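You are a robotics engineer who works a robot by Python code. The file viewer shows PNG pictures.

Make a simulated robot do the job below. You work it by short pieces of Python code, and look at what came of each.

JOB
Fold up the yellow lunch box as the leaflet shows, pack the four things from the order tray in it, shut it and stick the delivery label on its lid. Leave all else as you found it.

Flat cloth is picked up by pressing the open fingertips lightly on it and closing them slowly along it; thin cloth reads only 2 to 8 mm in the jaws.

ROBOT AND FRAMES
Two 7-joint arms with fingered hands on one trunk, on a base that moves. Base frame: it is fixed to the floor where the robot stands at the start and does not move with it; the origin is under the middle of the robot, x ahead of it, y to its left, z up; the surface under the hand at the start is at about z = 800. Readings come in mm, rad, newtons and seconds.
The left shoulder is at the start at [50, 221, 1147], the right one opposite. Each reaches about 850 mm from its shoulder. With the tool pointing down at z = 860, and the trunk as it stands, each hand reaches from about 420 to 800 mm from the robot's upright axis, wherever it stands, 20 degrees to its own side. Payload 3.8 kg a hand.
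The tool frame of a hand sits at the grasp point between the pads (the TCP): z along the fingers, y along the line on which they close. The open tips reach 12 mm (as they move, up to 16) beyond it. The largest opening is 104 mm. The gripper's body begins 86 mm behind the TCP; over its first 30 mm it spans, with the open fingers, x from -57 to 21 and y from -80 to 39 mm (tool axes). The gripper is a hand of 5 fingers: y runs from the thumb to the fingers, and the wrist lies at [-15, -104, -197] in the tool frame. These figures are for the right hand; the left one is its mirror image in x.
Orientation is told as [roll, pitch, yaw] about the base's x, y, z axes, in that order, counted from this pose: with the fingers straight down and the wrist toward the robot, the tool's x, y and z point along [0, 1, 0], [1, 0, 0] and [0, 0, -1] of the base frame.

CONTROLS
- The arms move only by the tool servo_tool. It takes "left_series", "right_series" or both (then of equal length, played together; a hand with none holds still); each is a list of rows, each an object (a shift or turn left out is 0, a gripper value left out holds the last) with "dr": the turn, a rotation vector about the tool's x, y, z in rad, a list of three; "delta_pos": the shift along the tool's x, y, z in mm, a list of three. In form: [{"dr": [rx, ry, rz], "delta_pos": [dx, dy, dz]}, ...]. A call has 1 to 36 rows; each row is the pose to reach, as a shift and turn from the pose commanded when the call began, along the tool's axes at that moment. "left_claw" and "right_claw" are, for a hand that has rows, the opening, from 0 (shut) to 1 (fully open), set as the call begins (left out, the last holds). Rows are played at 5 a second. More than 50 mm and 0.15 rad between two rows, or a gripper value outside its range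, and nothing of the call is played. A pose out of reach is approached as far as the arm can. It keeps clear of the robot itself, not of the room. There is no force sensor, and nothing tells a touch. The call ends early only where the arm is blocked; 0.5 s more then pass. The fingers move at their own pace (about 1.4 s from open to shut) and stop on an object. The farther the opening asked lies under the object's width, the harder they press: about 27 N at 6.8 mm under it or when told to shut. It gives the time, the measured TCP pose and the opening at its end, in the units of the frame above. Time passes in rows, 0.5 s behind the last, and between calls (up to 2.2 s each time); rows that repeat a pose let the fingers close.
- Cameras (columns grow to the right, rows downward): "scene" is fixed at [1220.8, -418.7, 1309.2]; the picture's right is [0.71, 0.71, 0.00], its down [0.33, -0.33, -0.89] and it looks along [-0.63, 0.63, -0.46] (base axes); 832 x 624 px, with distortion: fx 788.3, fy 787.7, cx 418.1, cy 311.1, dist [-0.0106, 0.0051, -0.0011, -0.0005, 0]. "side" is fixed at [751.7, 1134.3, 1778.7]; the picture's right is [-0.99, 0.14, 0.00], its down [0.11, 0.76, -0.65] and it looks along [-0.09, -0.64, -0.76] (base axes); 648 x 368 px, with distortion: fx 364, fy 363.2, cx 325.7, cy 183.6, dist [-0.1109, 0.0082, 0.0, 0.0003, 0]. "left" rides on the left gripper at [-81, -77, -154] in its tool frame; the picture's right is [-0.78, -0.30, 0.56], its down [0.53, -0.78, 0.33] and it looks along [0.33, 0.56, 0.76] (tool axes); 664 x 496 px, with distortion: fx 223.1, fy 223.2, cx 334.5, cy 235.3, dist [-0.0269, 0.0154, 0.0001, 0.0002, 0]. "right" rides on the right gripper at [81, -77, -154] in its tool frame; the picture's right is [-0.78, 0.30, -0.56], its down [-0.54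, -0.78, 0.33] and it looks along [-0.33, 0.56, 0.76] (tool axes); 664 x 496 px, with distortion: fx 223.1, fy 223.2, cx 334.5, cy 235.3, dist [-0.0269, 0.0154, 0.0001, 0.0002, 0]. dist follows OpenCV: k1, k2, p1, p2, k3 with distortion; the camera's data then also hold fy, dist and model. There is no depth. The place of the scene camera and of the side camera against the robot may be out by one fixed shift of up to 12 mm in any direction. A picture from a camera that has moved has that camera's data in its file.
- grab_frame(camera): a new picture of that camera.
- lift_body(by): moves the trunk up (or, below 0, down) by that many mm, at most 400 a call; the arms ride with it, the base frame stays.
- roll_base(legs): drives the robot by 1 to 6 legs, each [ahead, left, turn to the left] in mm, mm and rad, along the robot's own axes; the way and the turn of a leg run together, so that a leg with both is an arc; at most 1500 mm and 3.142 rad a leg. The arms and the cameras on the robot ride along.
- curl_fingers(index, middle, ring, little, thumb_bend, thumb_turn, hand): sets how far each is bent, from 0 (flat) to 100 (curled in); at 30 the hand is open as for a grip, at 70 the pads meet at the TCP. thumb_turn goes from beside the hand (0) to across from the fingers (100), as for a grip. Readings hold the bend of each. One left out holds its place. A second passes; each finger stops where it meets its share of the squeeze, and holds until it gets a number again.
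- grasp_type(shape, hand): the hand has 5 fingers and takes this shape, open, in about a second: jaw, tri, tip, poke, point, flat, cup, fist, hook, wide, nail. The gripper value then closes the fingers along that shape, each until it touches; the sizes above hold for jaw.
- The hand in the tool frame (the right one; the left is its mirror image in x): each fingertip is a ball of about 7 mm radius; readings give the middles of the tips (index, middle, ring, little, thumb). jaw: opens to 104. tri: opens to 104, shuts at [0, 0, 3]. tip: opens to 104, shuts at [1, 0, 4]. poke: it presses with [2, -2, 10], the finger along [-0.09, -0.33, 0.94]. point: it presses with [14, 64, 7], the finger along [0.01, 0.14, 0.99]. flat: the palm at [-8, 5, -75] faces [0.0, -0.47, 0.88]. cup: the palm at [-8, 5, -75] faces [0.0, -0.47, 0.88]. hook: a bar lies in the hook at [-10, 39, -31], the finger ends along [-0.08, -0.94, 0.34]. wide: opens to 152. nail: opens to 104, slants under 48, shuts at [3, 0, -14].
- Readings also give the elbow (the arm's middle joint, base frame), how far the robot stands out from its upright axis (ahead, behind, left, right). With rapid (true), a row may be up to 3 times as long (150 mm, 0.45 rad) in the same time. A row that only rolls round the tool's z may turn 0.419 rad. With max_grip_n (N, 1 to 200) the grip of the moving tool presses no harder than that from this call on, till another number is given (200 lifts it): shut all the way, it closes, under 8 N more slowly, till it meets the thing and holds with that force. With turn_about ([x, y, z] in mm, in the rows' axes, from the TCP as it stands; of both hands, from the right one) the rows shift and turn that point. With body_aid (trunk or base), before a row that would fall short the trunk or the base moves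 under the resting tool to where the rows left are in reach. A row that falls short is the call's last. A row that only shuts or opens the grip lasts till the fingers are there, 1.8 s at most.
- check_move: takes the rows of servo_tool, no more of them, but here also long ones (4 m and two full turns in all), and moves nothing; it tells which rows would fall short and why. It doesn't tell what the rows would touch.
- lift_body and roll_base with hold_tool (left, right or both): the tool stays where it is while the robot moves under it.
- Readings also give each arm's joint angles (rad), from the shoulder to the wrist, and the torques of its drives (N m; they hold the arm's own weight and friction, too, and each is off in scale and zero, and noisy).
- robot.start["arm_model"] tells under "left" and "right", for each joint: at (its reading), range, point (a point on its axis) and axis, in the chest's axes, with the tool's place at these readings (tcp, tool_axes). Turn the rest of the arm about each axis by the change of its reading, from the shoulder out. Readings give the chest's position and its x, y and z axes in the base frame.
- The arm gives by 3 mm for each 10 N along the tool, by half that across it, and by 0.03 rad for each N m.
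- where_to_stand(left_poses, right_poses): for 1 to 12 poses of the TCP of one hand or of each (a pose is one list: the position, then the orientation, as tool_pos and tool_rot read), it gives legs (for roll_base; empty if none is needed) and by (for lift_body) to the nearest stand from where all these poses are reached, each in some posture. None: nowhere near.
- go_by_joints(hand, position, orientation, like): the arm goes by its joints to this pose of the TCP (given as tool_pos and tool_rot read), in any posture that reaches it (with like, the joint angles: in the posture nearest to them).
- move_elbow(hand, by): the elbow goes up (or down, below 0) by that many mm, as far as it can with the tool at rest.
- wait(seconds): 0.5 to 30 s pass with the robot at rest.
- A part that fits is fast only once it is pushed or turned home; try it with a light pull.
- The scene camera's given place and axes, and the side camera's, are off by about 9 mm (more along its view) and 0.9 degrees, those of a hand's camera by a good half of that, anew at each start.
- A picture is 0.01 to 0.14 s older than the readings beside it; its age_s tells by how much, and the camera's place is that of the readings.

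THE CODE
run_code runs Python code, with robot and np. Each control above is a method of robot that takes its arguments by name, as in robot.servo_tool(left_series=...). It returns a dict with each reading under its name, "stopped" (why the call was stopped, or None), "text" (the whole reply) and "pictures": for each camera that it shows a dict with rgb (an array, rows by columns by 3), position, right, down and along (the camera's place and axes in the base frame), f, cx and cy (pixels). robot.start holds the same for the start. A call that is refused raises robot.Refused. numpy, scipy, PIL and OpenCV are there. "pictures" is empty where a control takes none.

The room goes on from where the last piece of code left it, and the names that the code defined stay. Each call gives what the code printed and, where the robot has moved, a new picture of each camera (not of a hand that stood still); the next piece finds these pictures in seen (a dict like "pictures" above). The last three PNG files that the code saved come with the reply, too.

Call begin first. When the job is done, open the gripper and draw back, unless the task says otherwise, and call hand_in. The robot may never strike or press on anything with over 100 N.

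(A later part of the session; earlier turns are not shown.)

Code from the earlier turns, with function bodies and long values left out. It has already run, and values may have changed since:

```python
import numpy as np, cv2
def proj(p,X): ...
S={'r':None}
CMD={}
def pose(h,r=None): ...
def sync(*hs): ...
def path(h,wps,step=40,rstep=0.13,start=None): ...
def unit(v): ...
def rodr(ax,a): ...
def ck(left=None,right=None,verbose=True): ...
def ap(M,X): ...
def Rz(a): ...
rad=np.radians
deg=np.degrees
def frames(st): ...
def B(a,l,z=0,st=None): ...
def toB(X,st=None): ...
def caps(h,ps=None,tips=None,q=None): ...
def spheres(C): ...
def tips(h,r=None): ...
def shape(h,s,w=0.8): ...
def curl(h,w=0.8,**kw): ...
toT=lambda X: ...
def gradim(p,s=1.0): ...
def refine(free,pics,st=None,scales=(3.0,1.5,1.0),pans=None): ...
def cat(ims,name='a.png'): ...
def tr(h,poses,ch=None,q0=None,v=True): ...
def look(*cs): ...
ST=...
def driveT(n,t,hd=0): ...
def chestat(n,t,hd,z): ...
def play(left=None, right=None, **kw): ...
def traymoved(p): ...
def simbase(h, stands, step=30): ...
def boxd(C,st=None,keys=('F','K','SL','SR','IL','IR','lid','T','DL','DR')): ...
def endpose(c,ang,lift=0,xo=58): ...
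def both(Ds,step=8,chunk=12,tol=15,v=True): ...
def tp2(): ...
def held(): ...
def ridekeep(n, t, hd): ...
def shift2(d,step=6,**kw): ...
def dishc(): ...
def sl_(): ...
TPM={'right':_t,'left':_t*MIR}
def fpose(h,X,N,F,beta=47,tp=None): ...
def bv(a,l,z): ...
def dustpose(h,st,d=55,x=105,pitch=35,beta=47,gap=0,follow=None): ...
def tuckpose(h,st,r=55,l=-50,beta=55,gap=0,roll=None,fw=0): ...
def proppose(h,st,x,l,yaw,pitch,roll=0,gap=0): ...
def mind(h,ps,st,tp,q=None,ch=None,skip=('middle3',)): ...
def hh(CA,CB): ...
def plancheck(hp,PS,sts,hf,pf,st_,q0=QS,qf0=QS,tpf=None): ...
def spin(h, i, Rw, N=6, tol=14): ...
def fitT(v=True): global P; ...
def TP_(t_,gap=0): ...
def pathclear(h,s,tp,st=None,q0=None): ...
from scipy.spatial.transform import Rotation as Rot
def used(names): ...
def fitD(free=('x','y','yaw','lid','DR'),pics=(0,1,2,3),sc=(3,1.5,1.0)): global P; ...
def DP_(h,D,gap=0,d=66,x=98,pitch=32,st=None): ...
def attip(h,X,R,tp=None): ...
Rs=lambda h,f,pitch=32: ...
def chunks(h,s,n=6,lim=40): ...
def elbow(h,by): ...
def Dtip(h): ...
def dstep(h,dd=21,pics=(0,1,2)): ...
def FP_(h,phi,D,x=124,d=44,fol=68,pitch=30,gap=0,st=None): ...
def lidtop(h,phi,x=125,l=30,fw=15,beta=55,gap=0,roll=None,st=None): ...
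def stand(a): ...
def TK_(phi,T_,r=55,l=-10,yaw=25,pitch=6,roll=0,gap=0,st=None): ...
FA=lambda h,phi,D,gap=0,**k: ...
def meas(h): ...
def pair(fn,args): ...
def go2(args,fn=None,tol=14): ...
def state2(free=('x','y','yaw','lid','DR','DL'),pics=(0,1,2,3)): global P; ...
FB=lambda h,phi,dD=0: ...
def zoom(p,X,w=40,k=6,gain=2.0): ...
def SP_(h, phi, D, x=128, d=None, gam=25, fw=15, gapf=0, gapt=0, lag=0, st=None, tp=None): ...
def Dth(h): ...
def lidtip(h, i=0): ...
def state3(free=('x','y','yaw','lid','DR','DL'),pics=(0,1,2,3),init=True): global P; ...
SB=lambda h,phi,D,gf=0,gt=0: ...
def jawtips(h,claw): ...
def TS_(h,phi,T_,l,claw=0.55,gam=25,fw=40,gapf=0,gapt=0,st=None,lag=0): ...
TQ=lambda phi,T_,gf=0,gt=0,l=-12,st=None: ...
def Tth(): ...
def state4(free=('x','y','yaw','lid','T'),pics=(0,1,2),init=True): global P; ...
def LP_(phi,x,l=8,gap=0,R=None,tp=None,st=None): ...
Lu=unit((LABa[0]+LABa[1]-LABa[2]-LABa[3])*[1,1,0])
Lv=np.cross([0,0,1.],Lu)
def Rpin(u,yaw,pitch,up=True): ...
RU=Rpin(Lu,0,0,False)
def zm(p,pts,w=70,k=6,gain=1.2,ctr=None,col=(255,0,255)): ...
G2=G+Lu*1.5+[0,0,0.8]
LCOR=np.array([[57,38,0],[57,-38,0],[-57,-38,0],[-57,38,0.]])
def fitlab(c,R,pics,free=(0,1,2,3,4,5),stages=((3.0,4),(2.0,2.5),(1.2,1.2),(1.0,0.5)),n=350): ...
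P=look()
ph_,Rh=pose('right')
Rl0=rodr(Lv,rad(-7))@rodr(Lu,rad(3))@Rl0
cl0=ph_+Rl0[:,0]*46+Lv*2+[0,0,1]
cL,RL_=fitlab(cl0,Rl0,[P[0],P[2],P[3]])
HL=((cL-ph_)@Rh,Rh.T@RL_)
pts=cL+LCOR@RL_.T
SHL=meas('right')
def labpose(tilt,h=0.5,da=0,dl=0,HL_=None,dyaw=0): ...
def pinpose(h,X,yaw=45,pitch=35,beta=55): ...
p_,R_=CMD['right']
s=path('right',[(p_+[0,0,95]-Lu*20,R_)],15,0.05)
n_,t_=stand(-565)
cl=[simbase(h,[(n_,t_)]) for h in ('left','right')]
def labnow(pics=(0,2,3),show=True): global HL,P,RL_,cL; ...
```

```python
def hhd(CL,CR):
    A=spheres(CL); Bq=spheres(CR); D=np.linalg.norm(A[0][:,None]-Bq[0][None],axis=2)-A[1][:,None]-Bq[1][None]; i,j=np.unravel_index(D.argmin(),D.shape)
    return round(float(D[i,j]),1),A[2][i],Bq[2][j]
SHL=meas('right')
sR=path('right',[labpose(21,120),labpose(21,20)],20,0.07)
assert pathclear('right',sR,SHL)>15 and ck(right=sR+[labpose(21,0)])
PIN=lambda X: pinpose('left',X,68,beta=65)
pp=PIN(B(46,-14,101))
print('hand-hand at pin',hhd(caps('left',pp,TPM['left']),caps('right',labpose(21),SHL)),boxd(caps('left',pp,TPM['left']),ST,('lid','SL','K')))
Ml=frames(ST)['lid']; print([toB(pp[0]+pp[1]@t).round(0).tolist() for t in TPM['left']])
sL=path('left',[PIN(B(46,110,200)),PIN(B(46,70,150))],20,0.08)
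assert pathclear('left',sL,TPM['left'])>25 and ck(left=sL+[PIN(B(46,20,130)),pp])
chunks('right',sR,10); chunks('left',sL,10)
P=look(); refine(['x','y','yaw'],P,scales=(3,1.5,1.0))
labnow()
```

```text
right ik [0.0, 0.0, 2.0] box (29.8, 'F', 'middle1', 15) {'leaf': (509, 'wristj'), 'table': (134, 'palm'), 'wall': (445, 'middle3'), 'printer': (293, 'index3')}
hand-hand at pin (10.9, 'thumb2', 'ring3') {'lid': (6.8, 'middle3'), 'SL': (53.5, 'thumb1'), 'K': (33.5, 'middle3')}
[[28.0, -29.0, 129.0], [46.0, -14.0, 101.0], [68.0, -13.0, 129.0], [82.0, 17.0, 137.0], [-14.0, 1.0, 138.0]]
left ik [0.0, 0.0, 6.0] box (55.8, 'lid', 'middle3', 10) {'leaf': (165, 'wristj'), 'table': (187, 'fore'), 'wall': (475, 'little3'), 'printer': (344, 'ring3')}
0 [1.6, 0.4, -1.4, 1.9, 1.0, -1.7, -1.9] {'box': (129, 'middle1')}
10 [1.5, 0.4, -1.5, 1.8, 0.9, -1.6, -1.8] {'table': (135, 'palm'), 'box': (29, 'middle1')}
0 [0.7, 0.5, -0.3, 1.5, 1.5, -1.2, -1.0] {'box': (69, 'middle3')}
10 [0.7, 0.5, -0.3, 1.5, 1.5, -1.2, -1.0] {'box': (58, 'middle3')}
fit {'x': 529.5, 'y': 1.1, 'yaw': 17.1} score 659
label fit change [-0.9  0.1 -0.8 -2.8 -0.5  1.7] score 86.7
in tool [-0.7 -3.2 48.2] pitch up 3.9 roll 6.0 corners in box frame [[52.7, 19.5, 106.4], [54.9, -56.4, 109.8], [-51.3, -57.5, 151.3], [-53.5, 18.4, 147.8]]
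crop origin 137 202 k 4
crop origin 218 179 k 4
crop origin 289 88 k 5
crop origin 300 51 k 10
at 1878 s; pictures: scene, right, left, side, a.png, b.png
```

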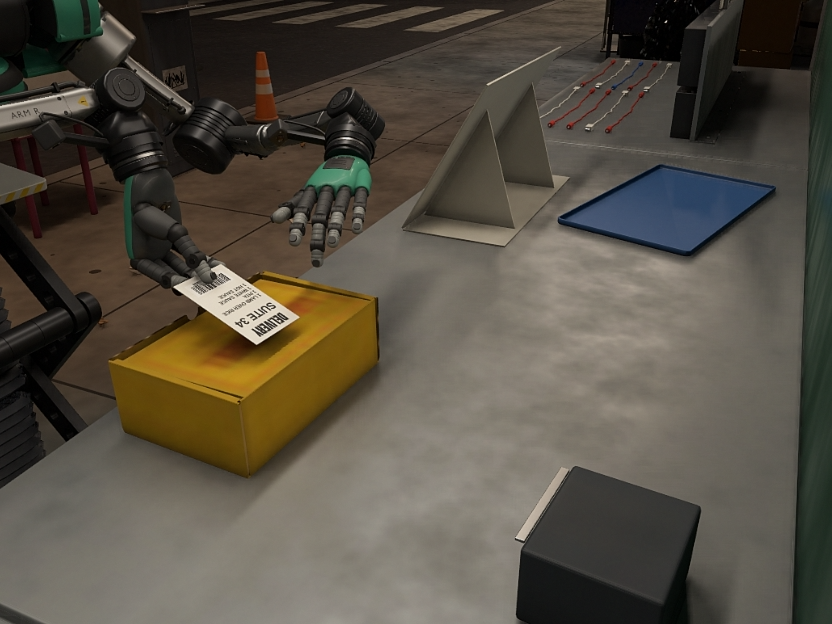

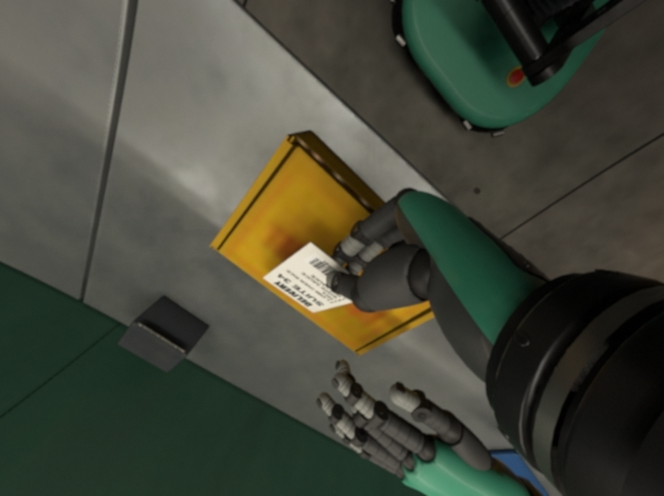

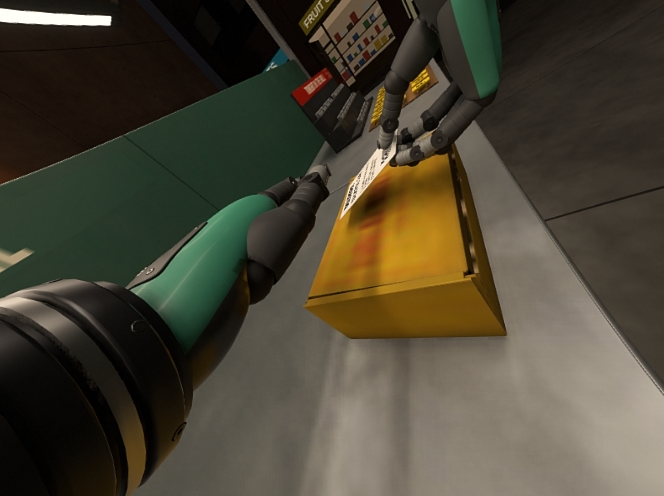

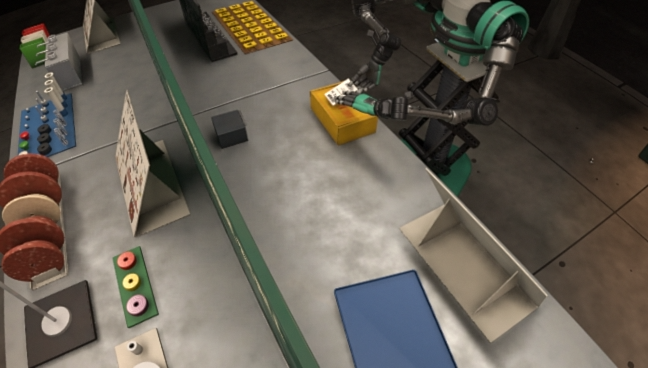

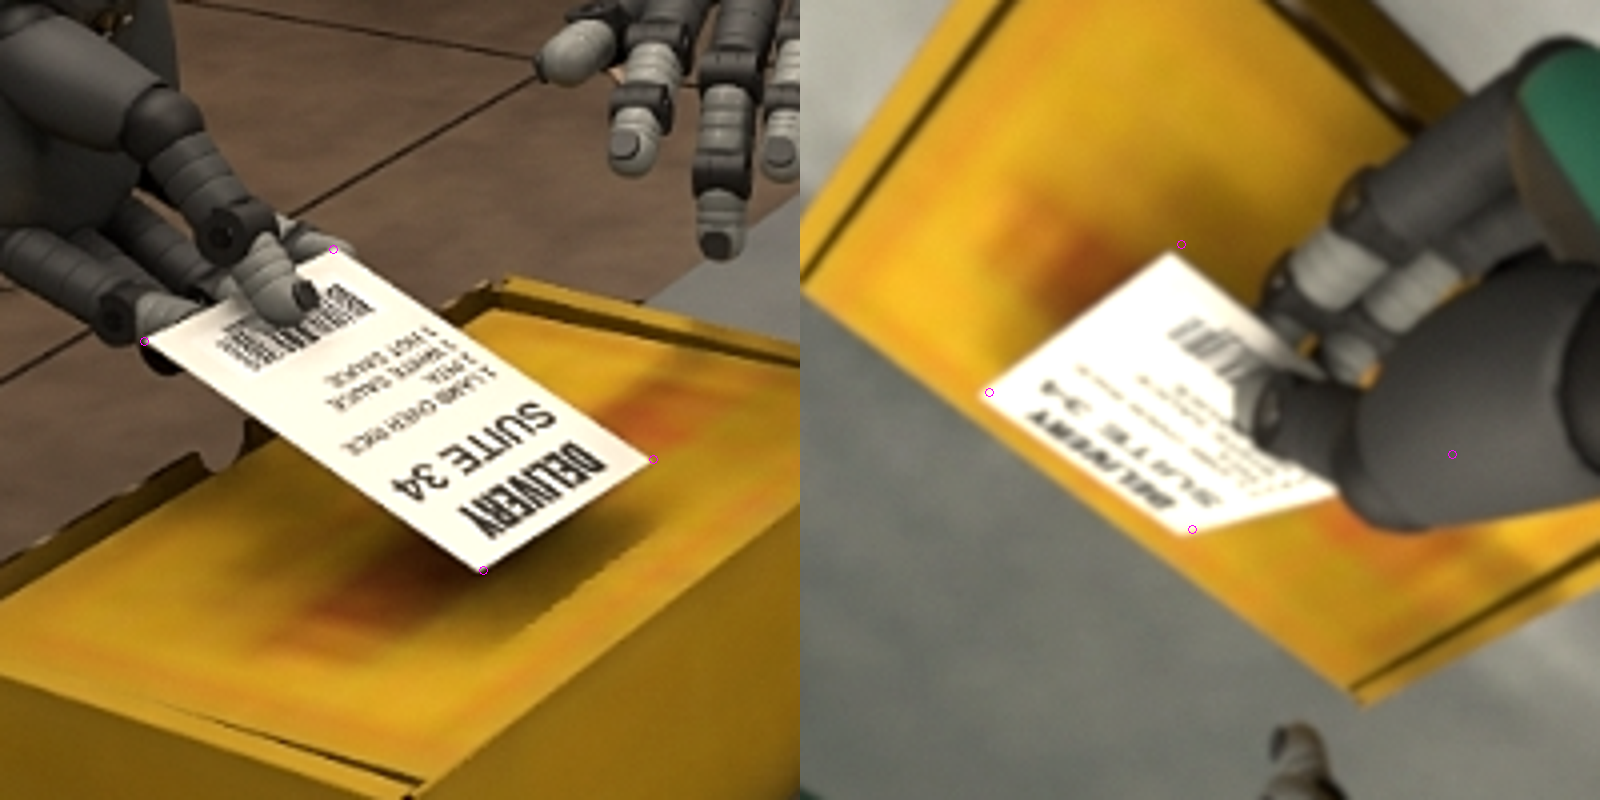

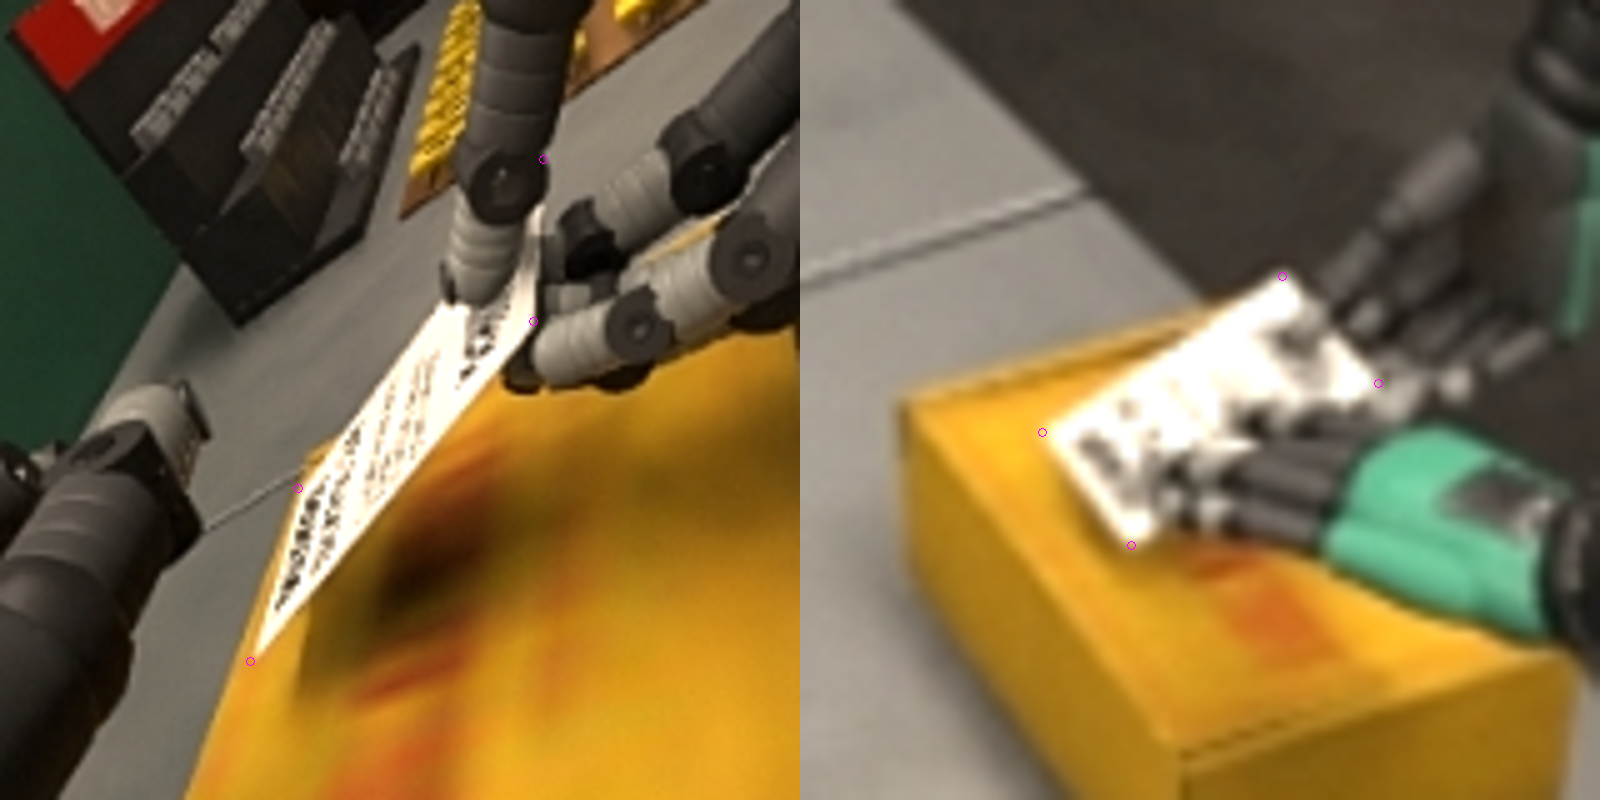

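```python
sR=path('right',[labpose(21,8,da=2),labpose(21,0.5,da=2)],4,0.03)
assert pathclear('right',sR,SHL)>5 and ck(right=sR); play(right=sR,quiet=True)
labnow()
PIN=lambda X: pinpose('left',X,76,beta=66)
pp=PIN(B(47,-10,101))
print('hand-hand at pin',hhd(caps('left',pp,TPM['left']),caps('right')),ck(left=path('left',[PIN(B(47,20,130)),pp],20,0.08)))
```

```text
right ik [0.0, 0.0, 0.0] box (11.5, 'F', 'middle1', 4) {'leaf': (507, 'wristj'), 'table': (115, 'palm'), 'wall': (601, 'thumb3'), 'printer': (412, 'thumb3')}
label fit change [-1.5  0.3  1.  -0.3 -0.9 -0.9] score 94.7
in tool [-1.3 -3.6 46.5] pitch up 4.5 roll 5.9 corners in box frame [[59.0, 18.9, 90.2], [58.1, -57.1, 91.2], [-48.8, -55.3, 130.7], [-47.9, 20.6, 129.7]]
crop origin 142 218 k 4
crop origin 216 181 k 4
crop origin 294 102 k 5
crop origin 299 55 k 10
hand-hand at pin (19.6, 'thumb3', 'ring3') True
at 1879 s; pictures: scene, right, side, a.png, b.png
```

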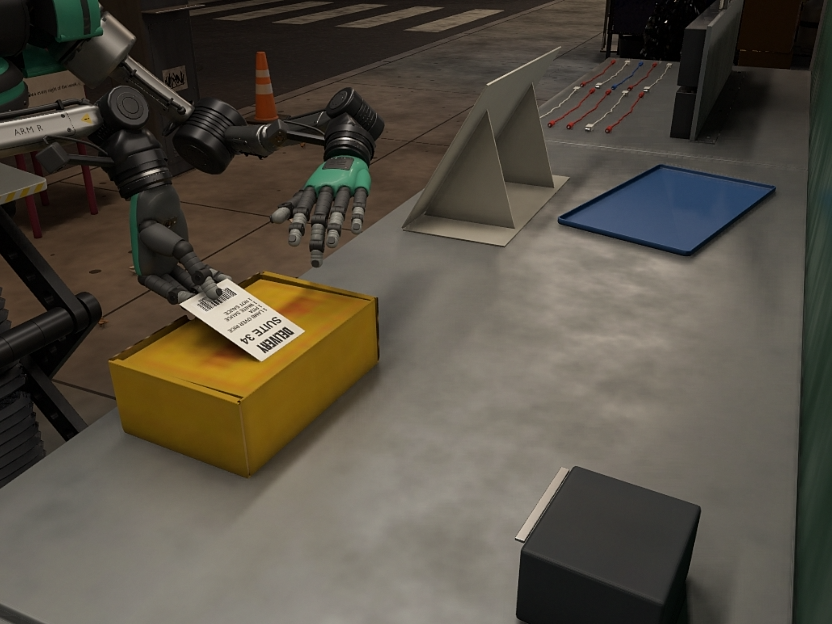

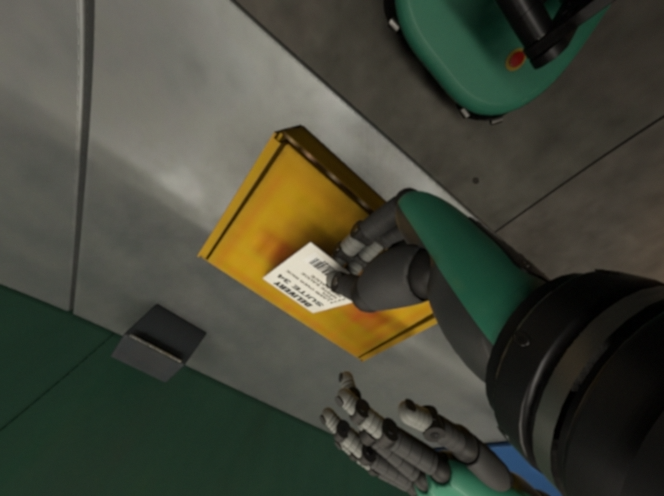

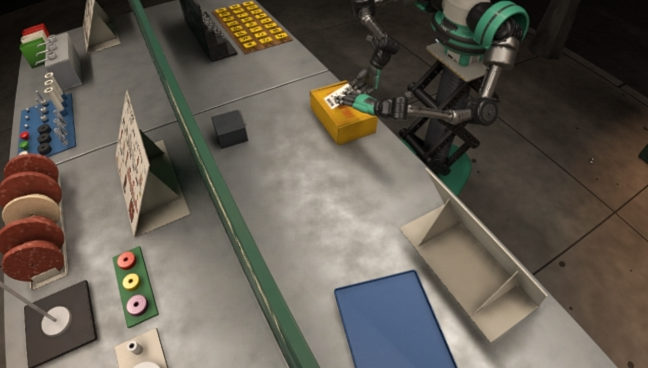

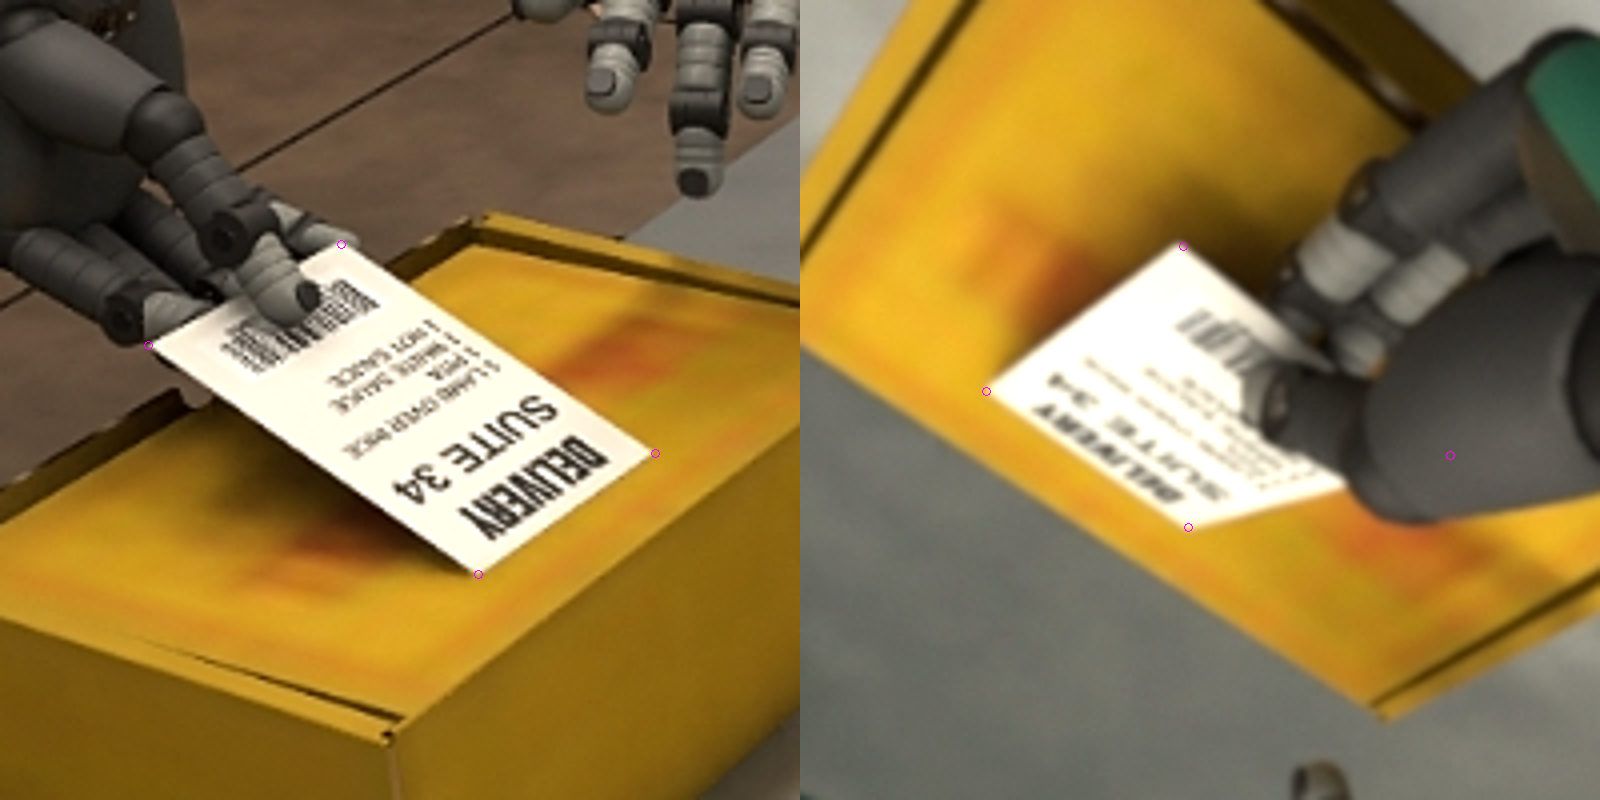

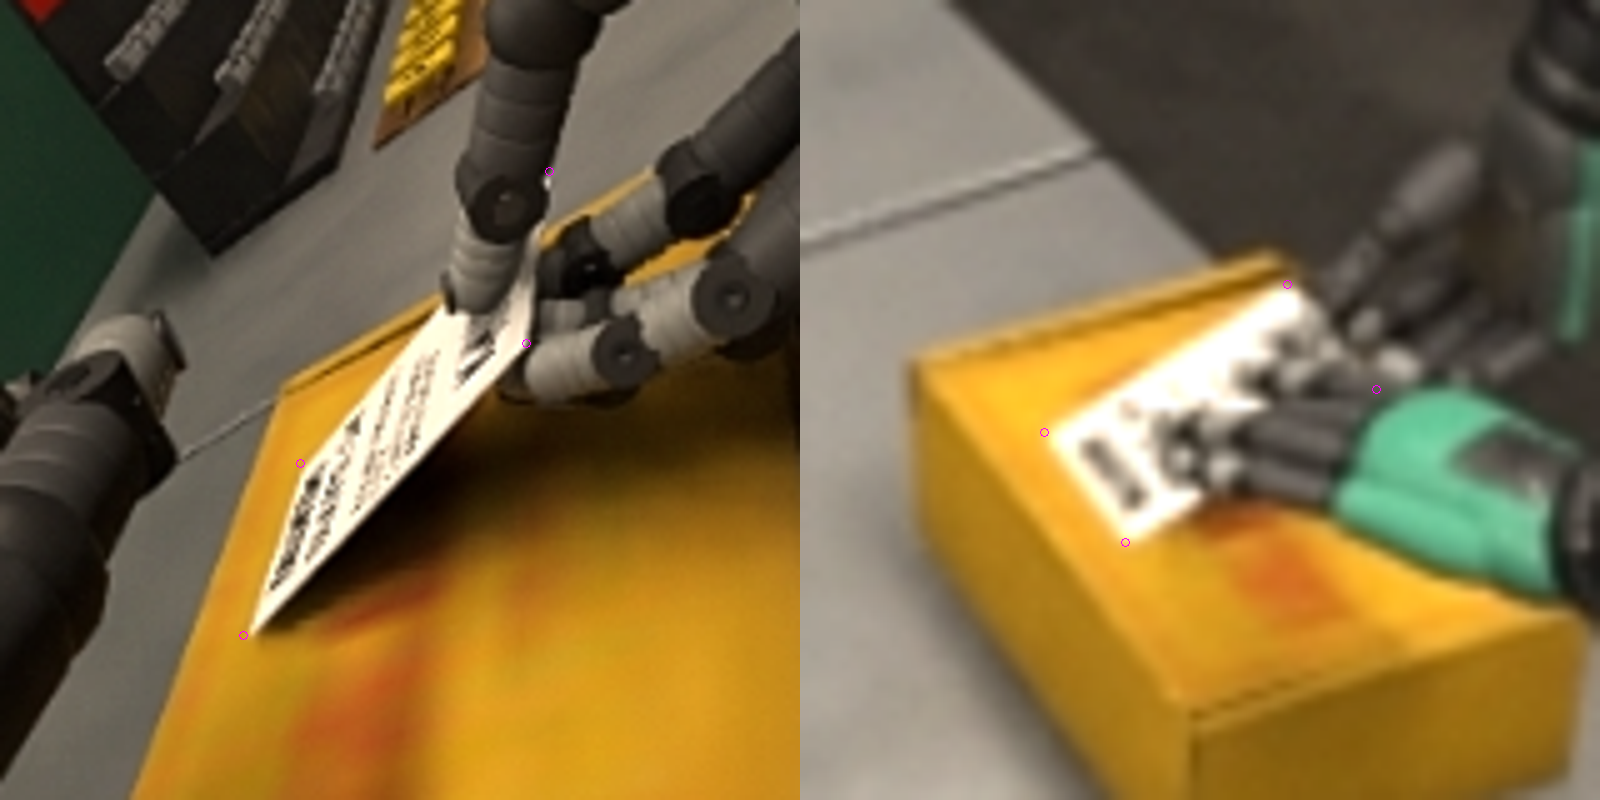

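```python
p_,R_=CMD['right']; s=[(p_+[0,0,-2.5],R_)]*2; play(right=s,quiet=True)
sL=path('left',[PIN(B(50,20,135)),PIN(B(50,-14,112))],12,0.06); assert ck(left=sL); play(left=sL,quiet=True)
e0=tips('left')[1]-B(50,-14,112); print('free error',toB(B(0,0,0)+e0).round(1))
for z in (106,102,99.5,97.5,96):
    play(left=[PIN(B(50,-14,z)-e0*[1,1,0])]*2,quiet=True)
    t=toB(tips('left')[1]); print(z,t.round(1),(meas('left')[1]-TPM['left'][1]).round(1),(pose('left')[0]-CMD['left'][0]).round(1))
    if t[2]-z-e0[2]>2.2: break
labnow()
```

```text
free error [-1.6 -1.6  0.6]
106 [ 47.7 -12.7 106.9] [-0. -0.  0.] [-3.4 -1.2  1. ]
102 [ 47.9 -13.1 103.4] [-0. -0.  0.] [-3.1 -1.6  1.5]
99.5 [ 49.  -13.  101.2] [-0. -0.  0.] [-2.1 -1.2  1.8]
97.5 [ 48.3 -11.5 100. ] [-0.3 -1.8 -1.5] [-1.8 -1.8  1.8]
96 [ 47.7 -12.8  99.9] [-1.7 -0.4 -0.6] [-1.8 -1.4  3.1]
label fit change [0.4 0.2 0.5 0.9 0.1 0.4] score 77.7
in tool [-1.3 -4.3 46.7] pitch up 4.7 roll 6.5 corners in box frame [[57.8, 19.9, 89.0], [57.5, -56.1, 88.9], [-49.5, -55.7, 128.2], [-49.2, 20.3, 128.4]]
crop origin 142 219 k 4
crop origin 217 181 k 4
crop origin 259 105 k 5
crop origin 299 56 k 10
at 1886 s; pictures: scene, left, side, a.png, b.png
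```

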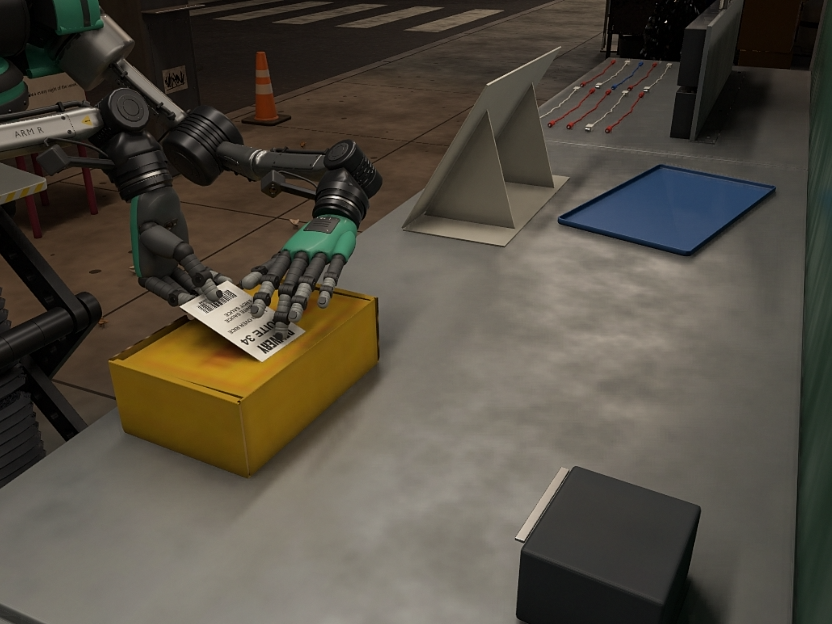

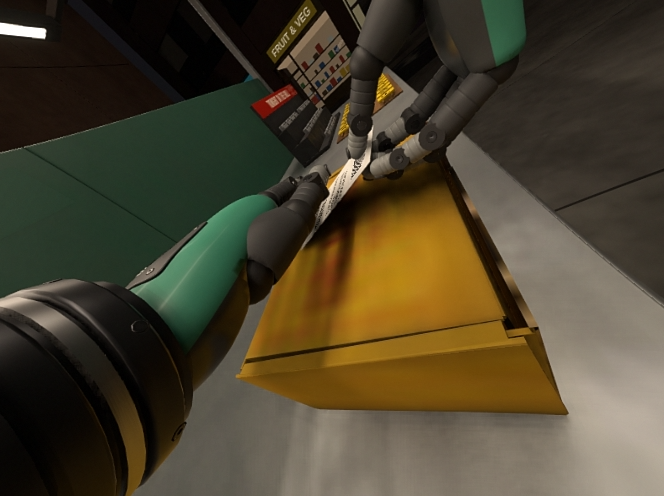

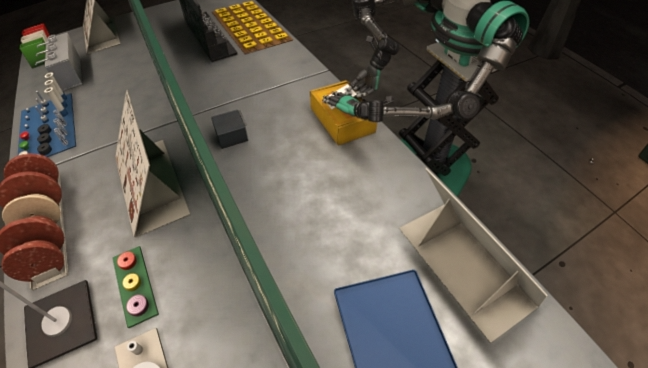

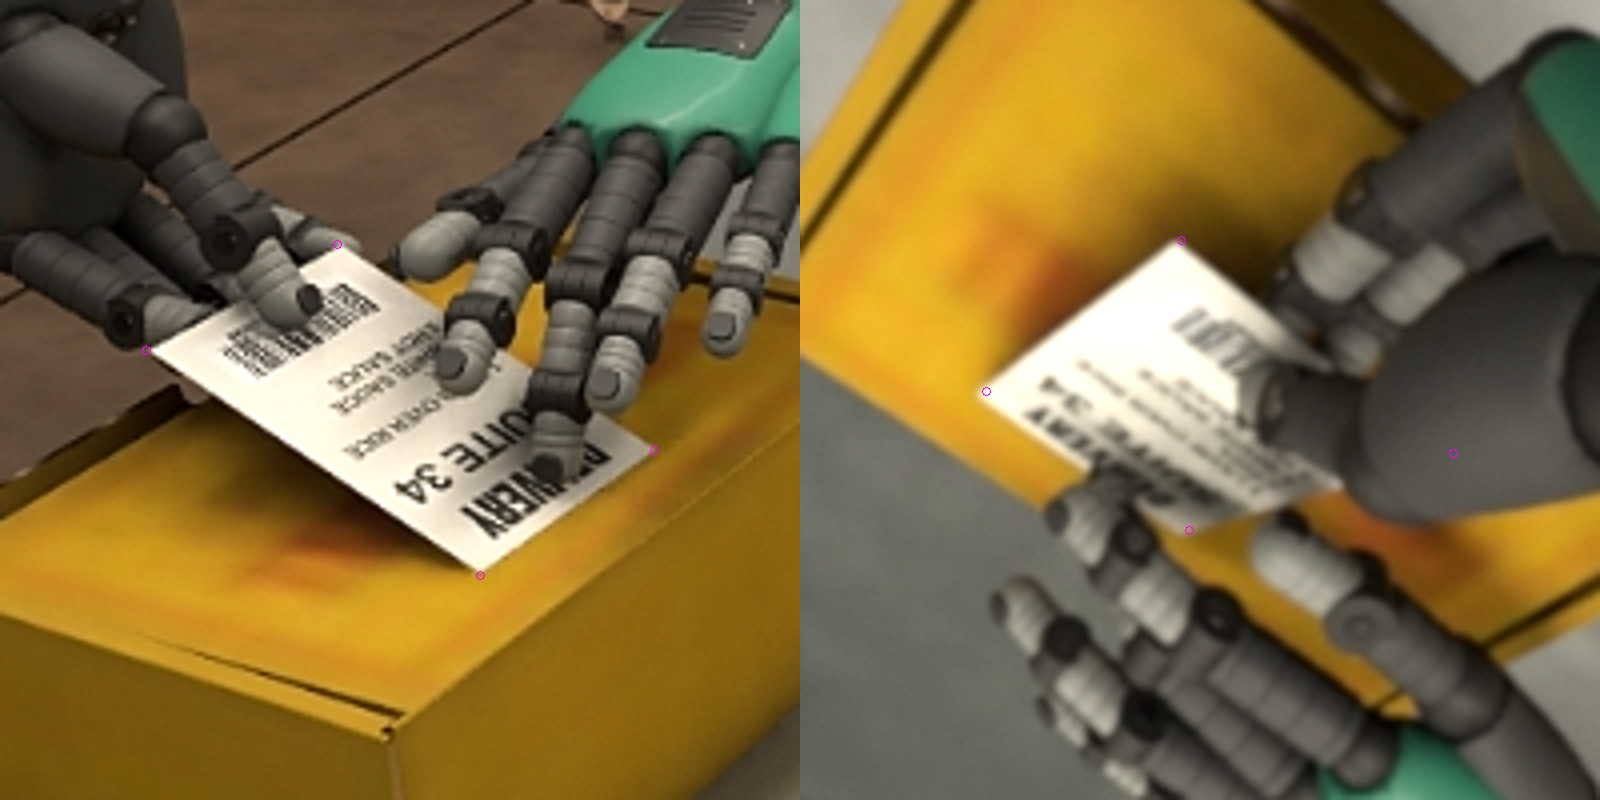

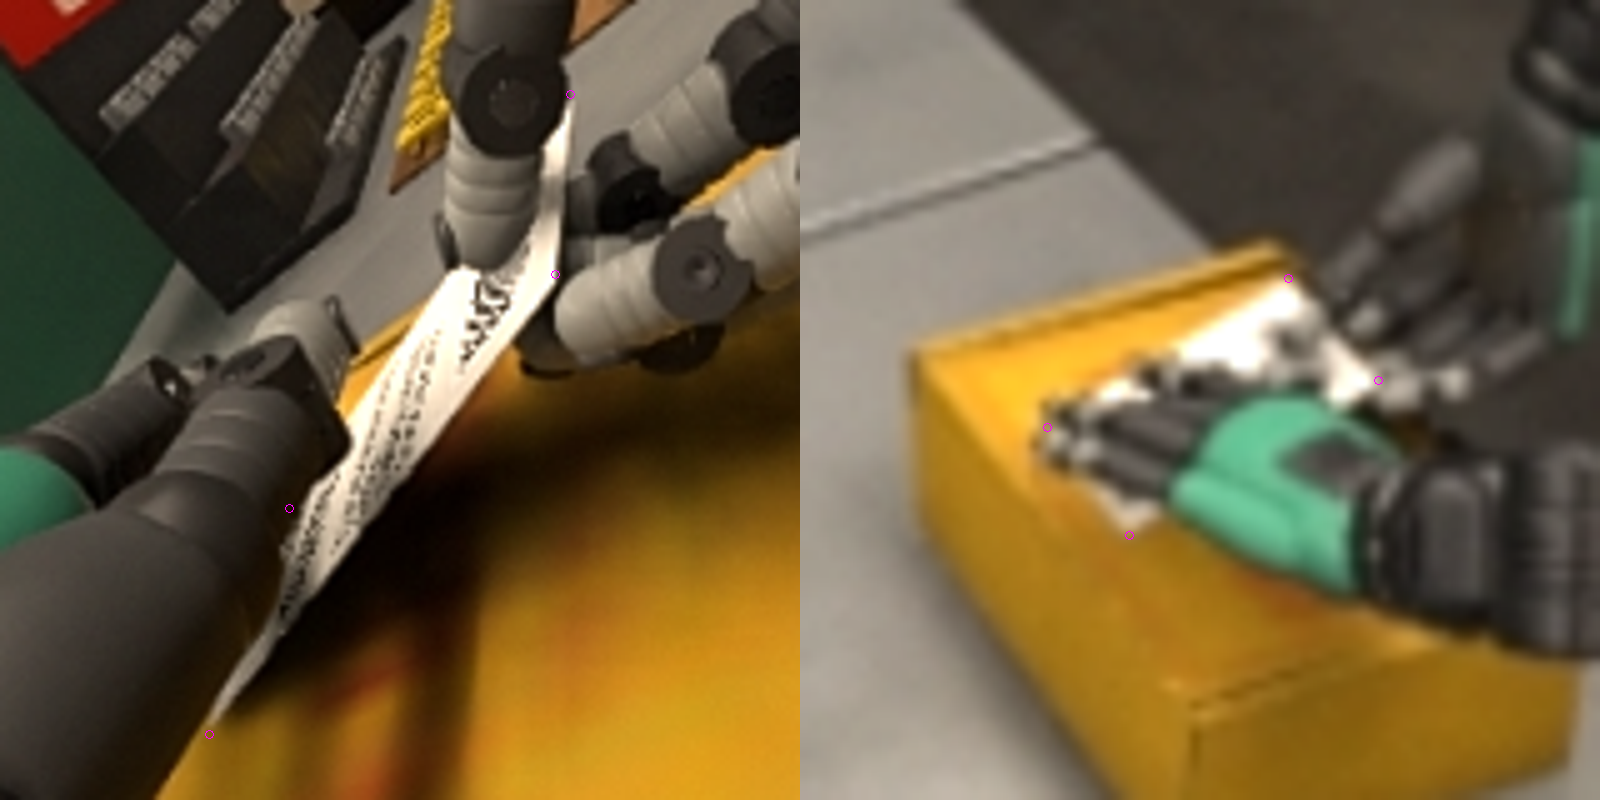

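```python
print(S['r']['right_bend'])
tb=S['r']['right_bend'][4]
curl('right',thumb_bend=float(tb-16))
print(toB(tips('left')[1]).round(1))
labnow()
```

```text
[70.0, 71.0, 71.0, 71.0, 70.0, 100.0]
right [70.0, 71.0, 71.0, 71.0, 58.0, 100.0] [[6.1, 5.5, 4.0], [-11.0, 3.9, 3.2], [-27.3, 3.4, 0.1], [-43.3, 2.2, -11.8], [-1.9, -30.2, 3.2]]
[ 49.2 -12.9 100.6]
label fit change [-0.7 -3.5  2.3 -0.3  1.4 -0.6] score 84.3
in tool [ 2.  -5.2 44.3] pitch up 3.2 roll 6.9 corners in box frame [[56.2, 16.0, 90.2], [55.0, -59.9, 89.9], [-50.9, -58.5, 131.9], [-49.7, 17.5, 132.2]]
crop origin 139 218 k 4
crop origin 215 180 k 4
crop origin 259 99 k 5
crop origin 299 54 k 10
at 1888 s; pictures: scene, right, side, a.png, b.png
```

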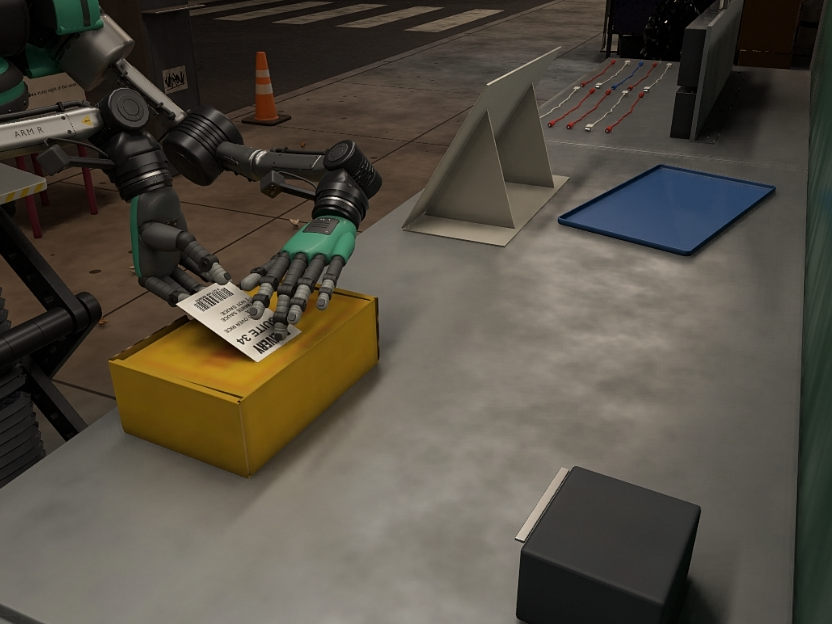

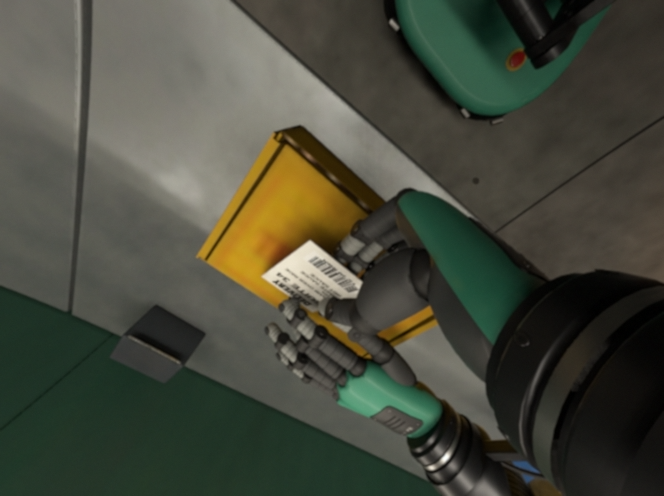

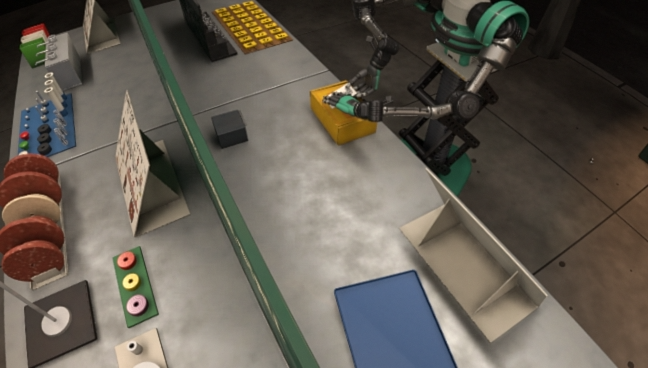

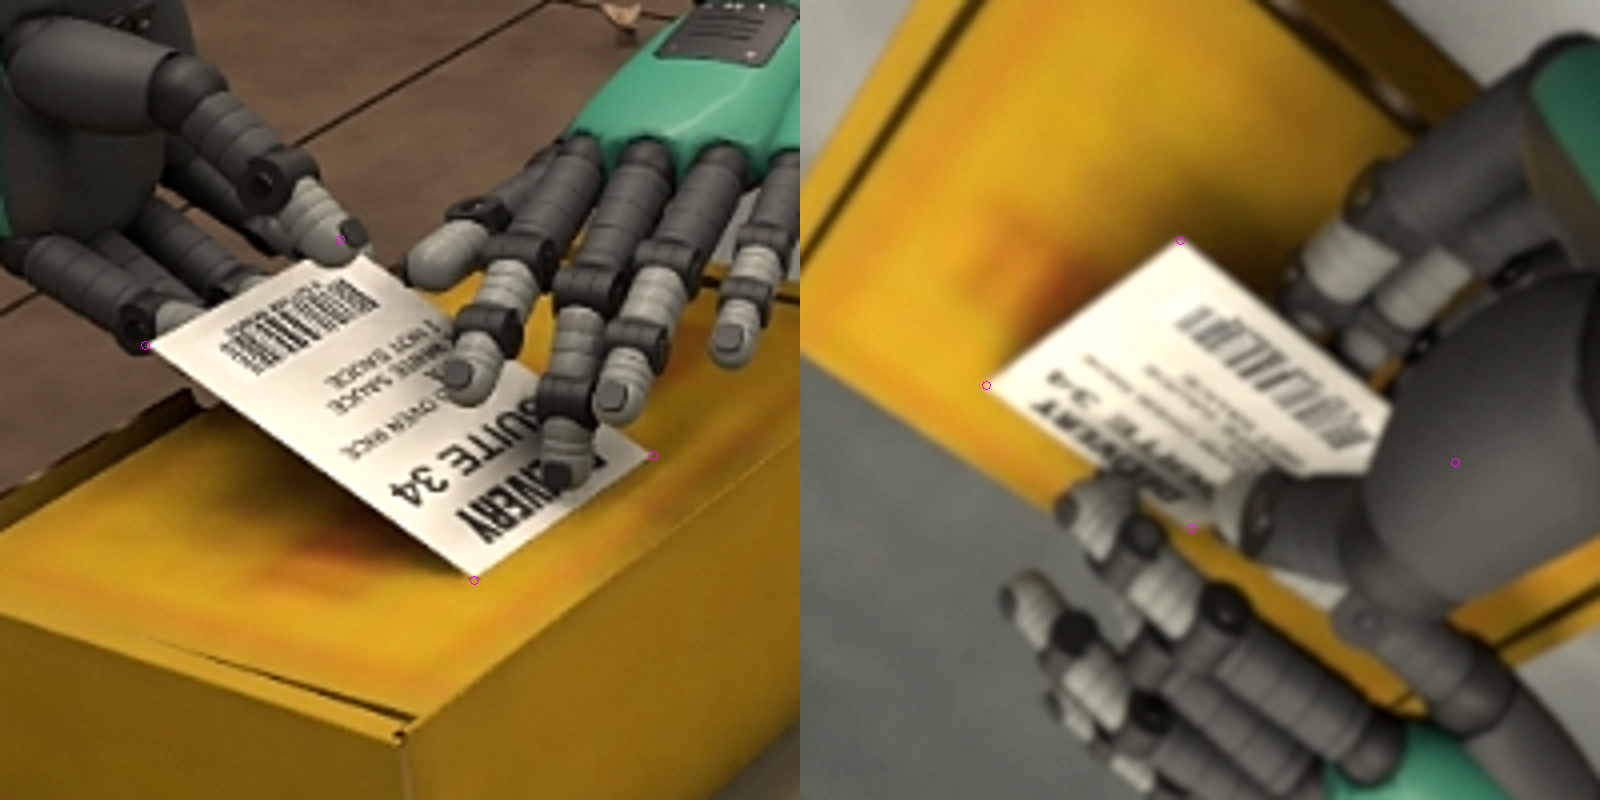

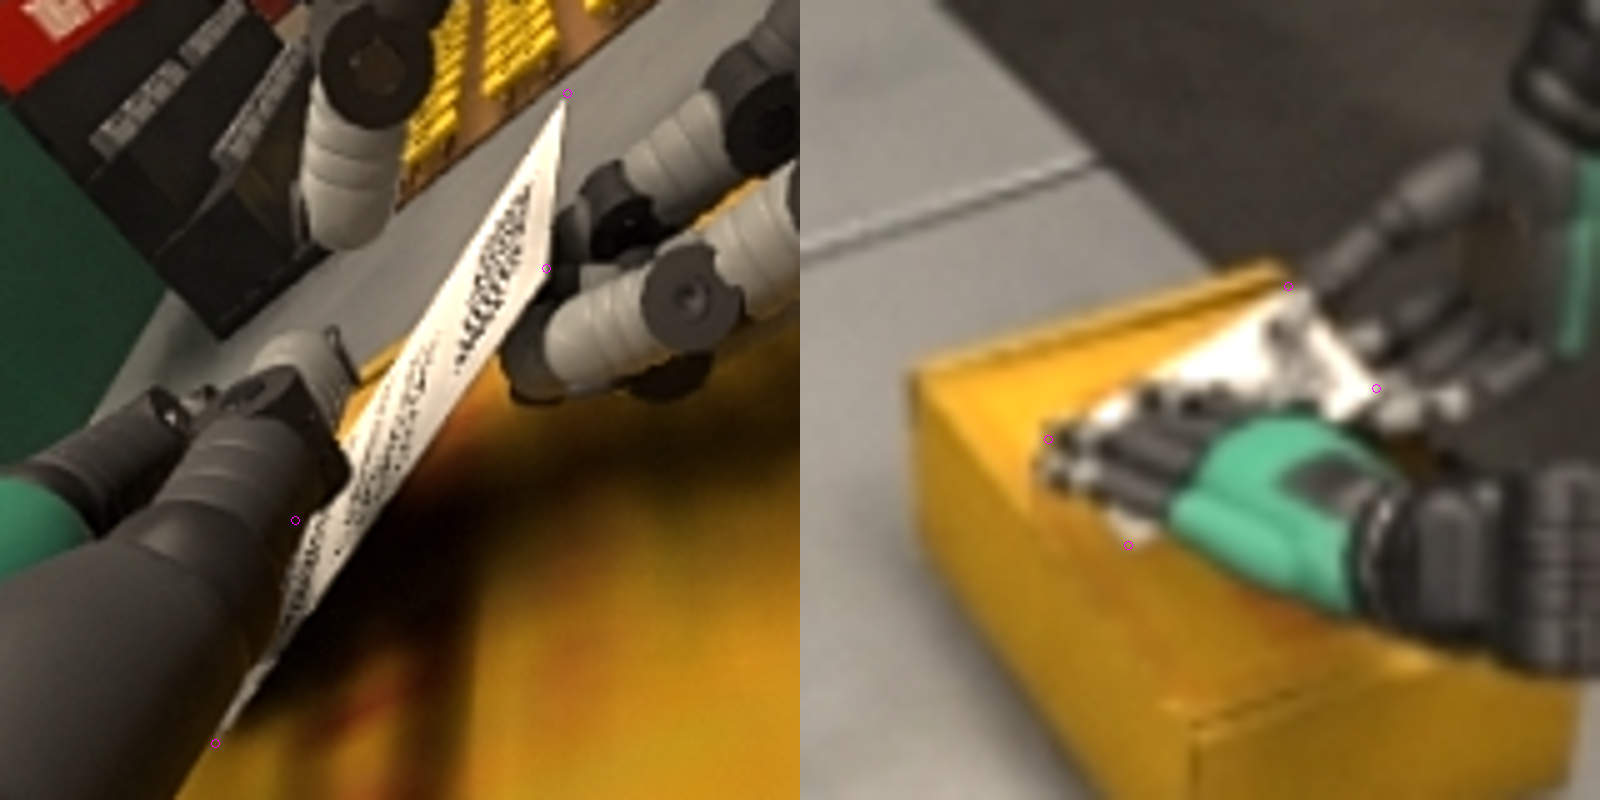

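```python
p_,R_=CMD['right']; tp=meas('right')
s=[(p_+bv(a,0,z),R_) for a,z in ((-7,0),(-14,-2),(-22,-5),(-31,-7),(-42,-7),(-55,-5),(-70,0))]
print([boxd(caps('right',q,tp),ST,('F','lid')) for q in s[:5]])
assert pathclear('right',s,tp)>5
pl_,Rl_=CMD['left']; sL=[(pl_+[0,0,-z],Rl_) for z in (0,0.3,0.8,1.5,2,2.5,2.5)]
assert ck(left=sL,right=s); play(left=sL,right=s,quiet=True)
print(toB(tips('left')[1]).round(1))
def labflat(pics=(0,2,3),free=(0,1,2,3,4,5),init=None):
    global P,cL,RL_
    P=look(); M=frames(ST)['lid']
    if init is not None:
        cL=ap(M,[84.5-init[0],init[1],-1.5]); RL_=np.array([-M[:3,0],M[:3,1],-M[:3,2]]).T
    cL,RL_=fitlab(cL,RL_,[P[i] for i in pics],free=free); pts=cL+LCOR@RL_.T
    print('centre',toB(cL).round(1),'yaw to box %.1f'%(deg(np.arctan2(RL_[1,0],RL_[0,0]))-ST['yaw']),'corners',[toB(x).round(1).tolist() for x in pts])
    cat([zm(P[0],pts,100,4),zm(P[3],pts,100,4)],'a.png'); cat([zm(P[2],pts,100,4),zm(P[1],pts,40,10)],'b.png')
labflat(init=(-1,-21))
```

```text
[{'F': (8.7, 'middle1'), 'lid': (13.2, 'middle1')}, {'F': (8.6, 'middle1'), 'lid': (12.9, 'middle2')}, {'F': (7.1, 'middle2'), 'lid': (11.1, 'middle2')}, {'F': (6.7, 'middle2'), 'lid': (10.6, 'middle2')}, {'F': (8.9, 'middle2'), 'lid': (15.1, 'middle2')}]
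right ik [0.0, 0.0, 6.0] box (6.7, 'F', 'middle2', 3) {'leaf': (509, 'wristj'), 'table': (108, 'palm'), 'wall': (598, 'thumb3'), 'printer': (412, 'thumb3')}
[ 48.1 -13.2  95.9]
label fit change [-1.4  1.2  0.   0.5 -1.8 -0.6] score 85.5
centre [ -2.  -19.4  87.8] yaw to box -0.6 corners [[55.4, 17.9, 90.6], [54.5, -58.1, 90.7], [-59.3, -56.8, 84.9], [-58.5, 19.2, 84.8]]
crop origin 139 235 k 4
crop origin 186 196 k 4
crop origin 256 97 k 4
crop origin 300 59 k 10
at 1890 s; pictures: scene, right, side, a.png, b.png
```

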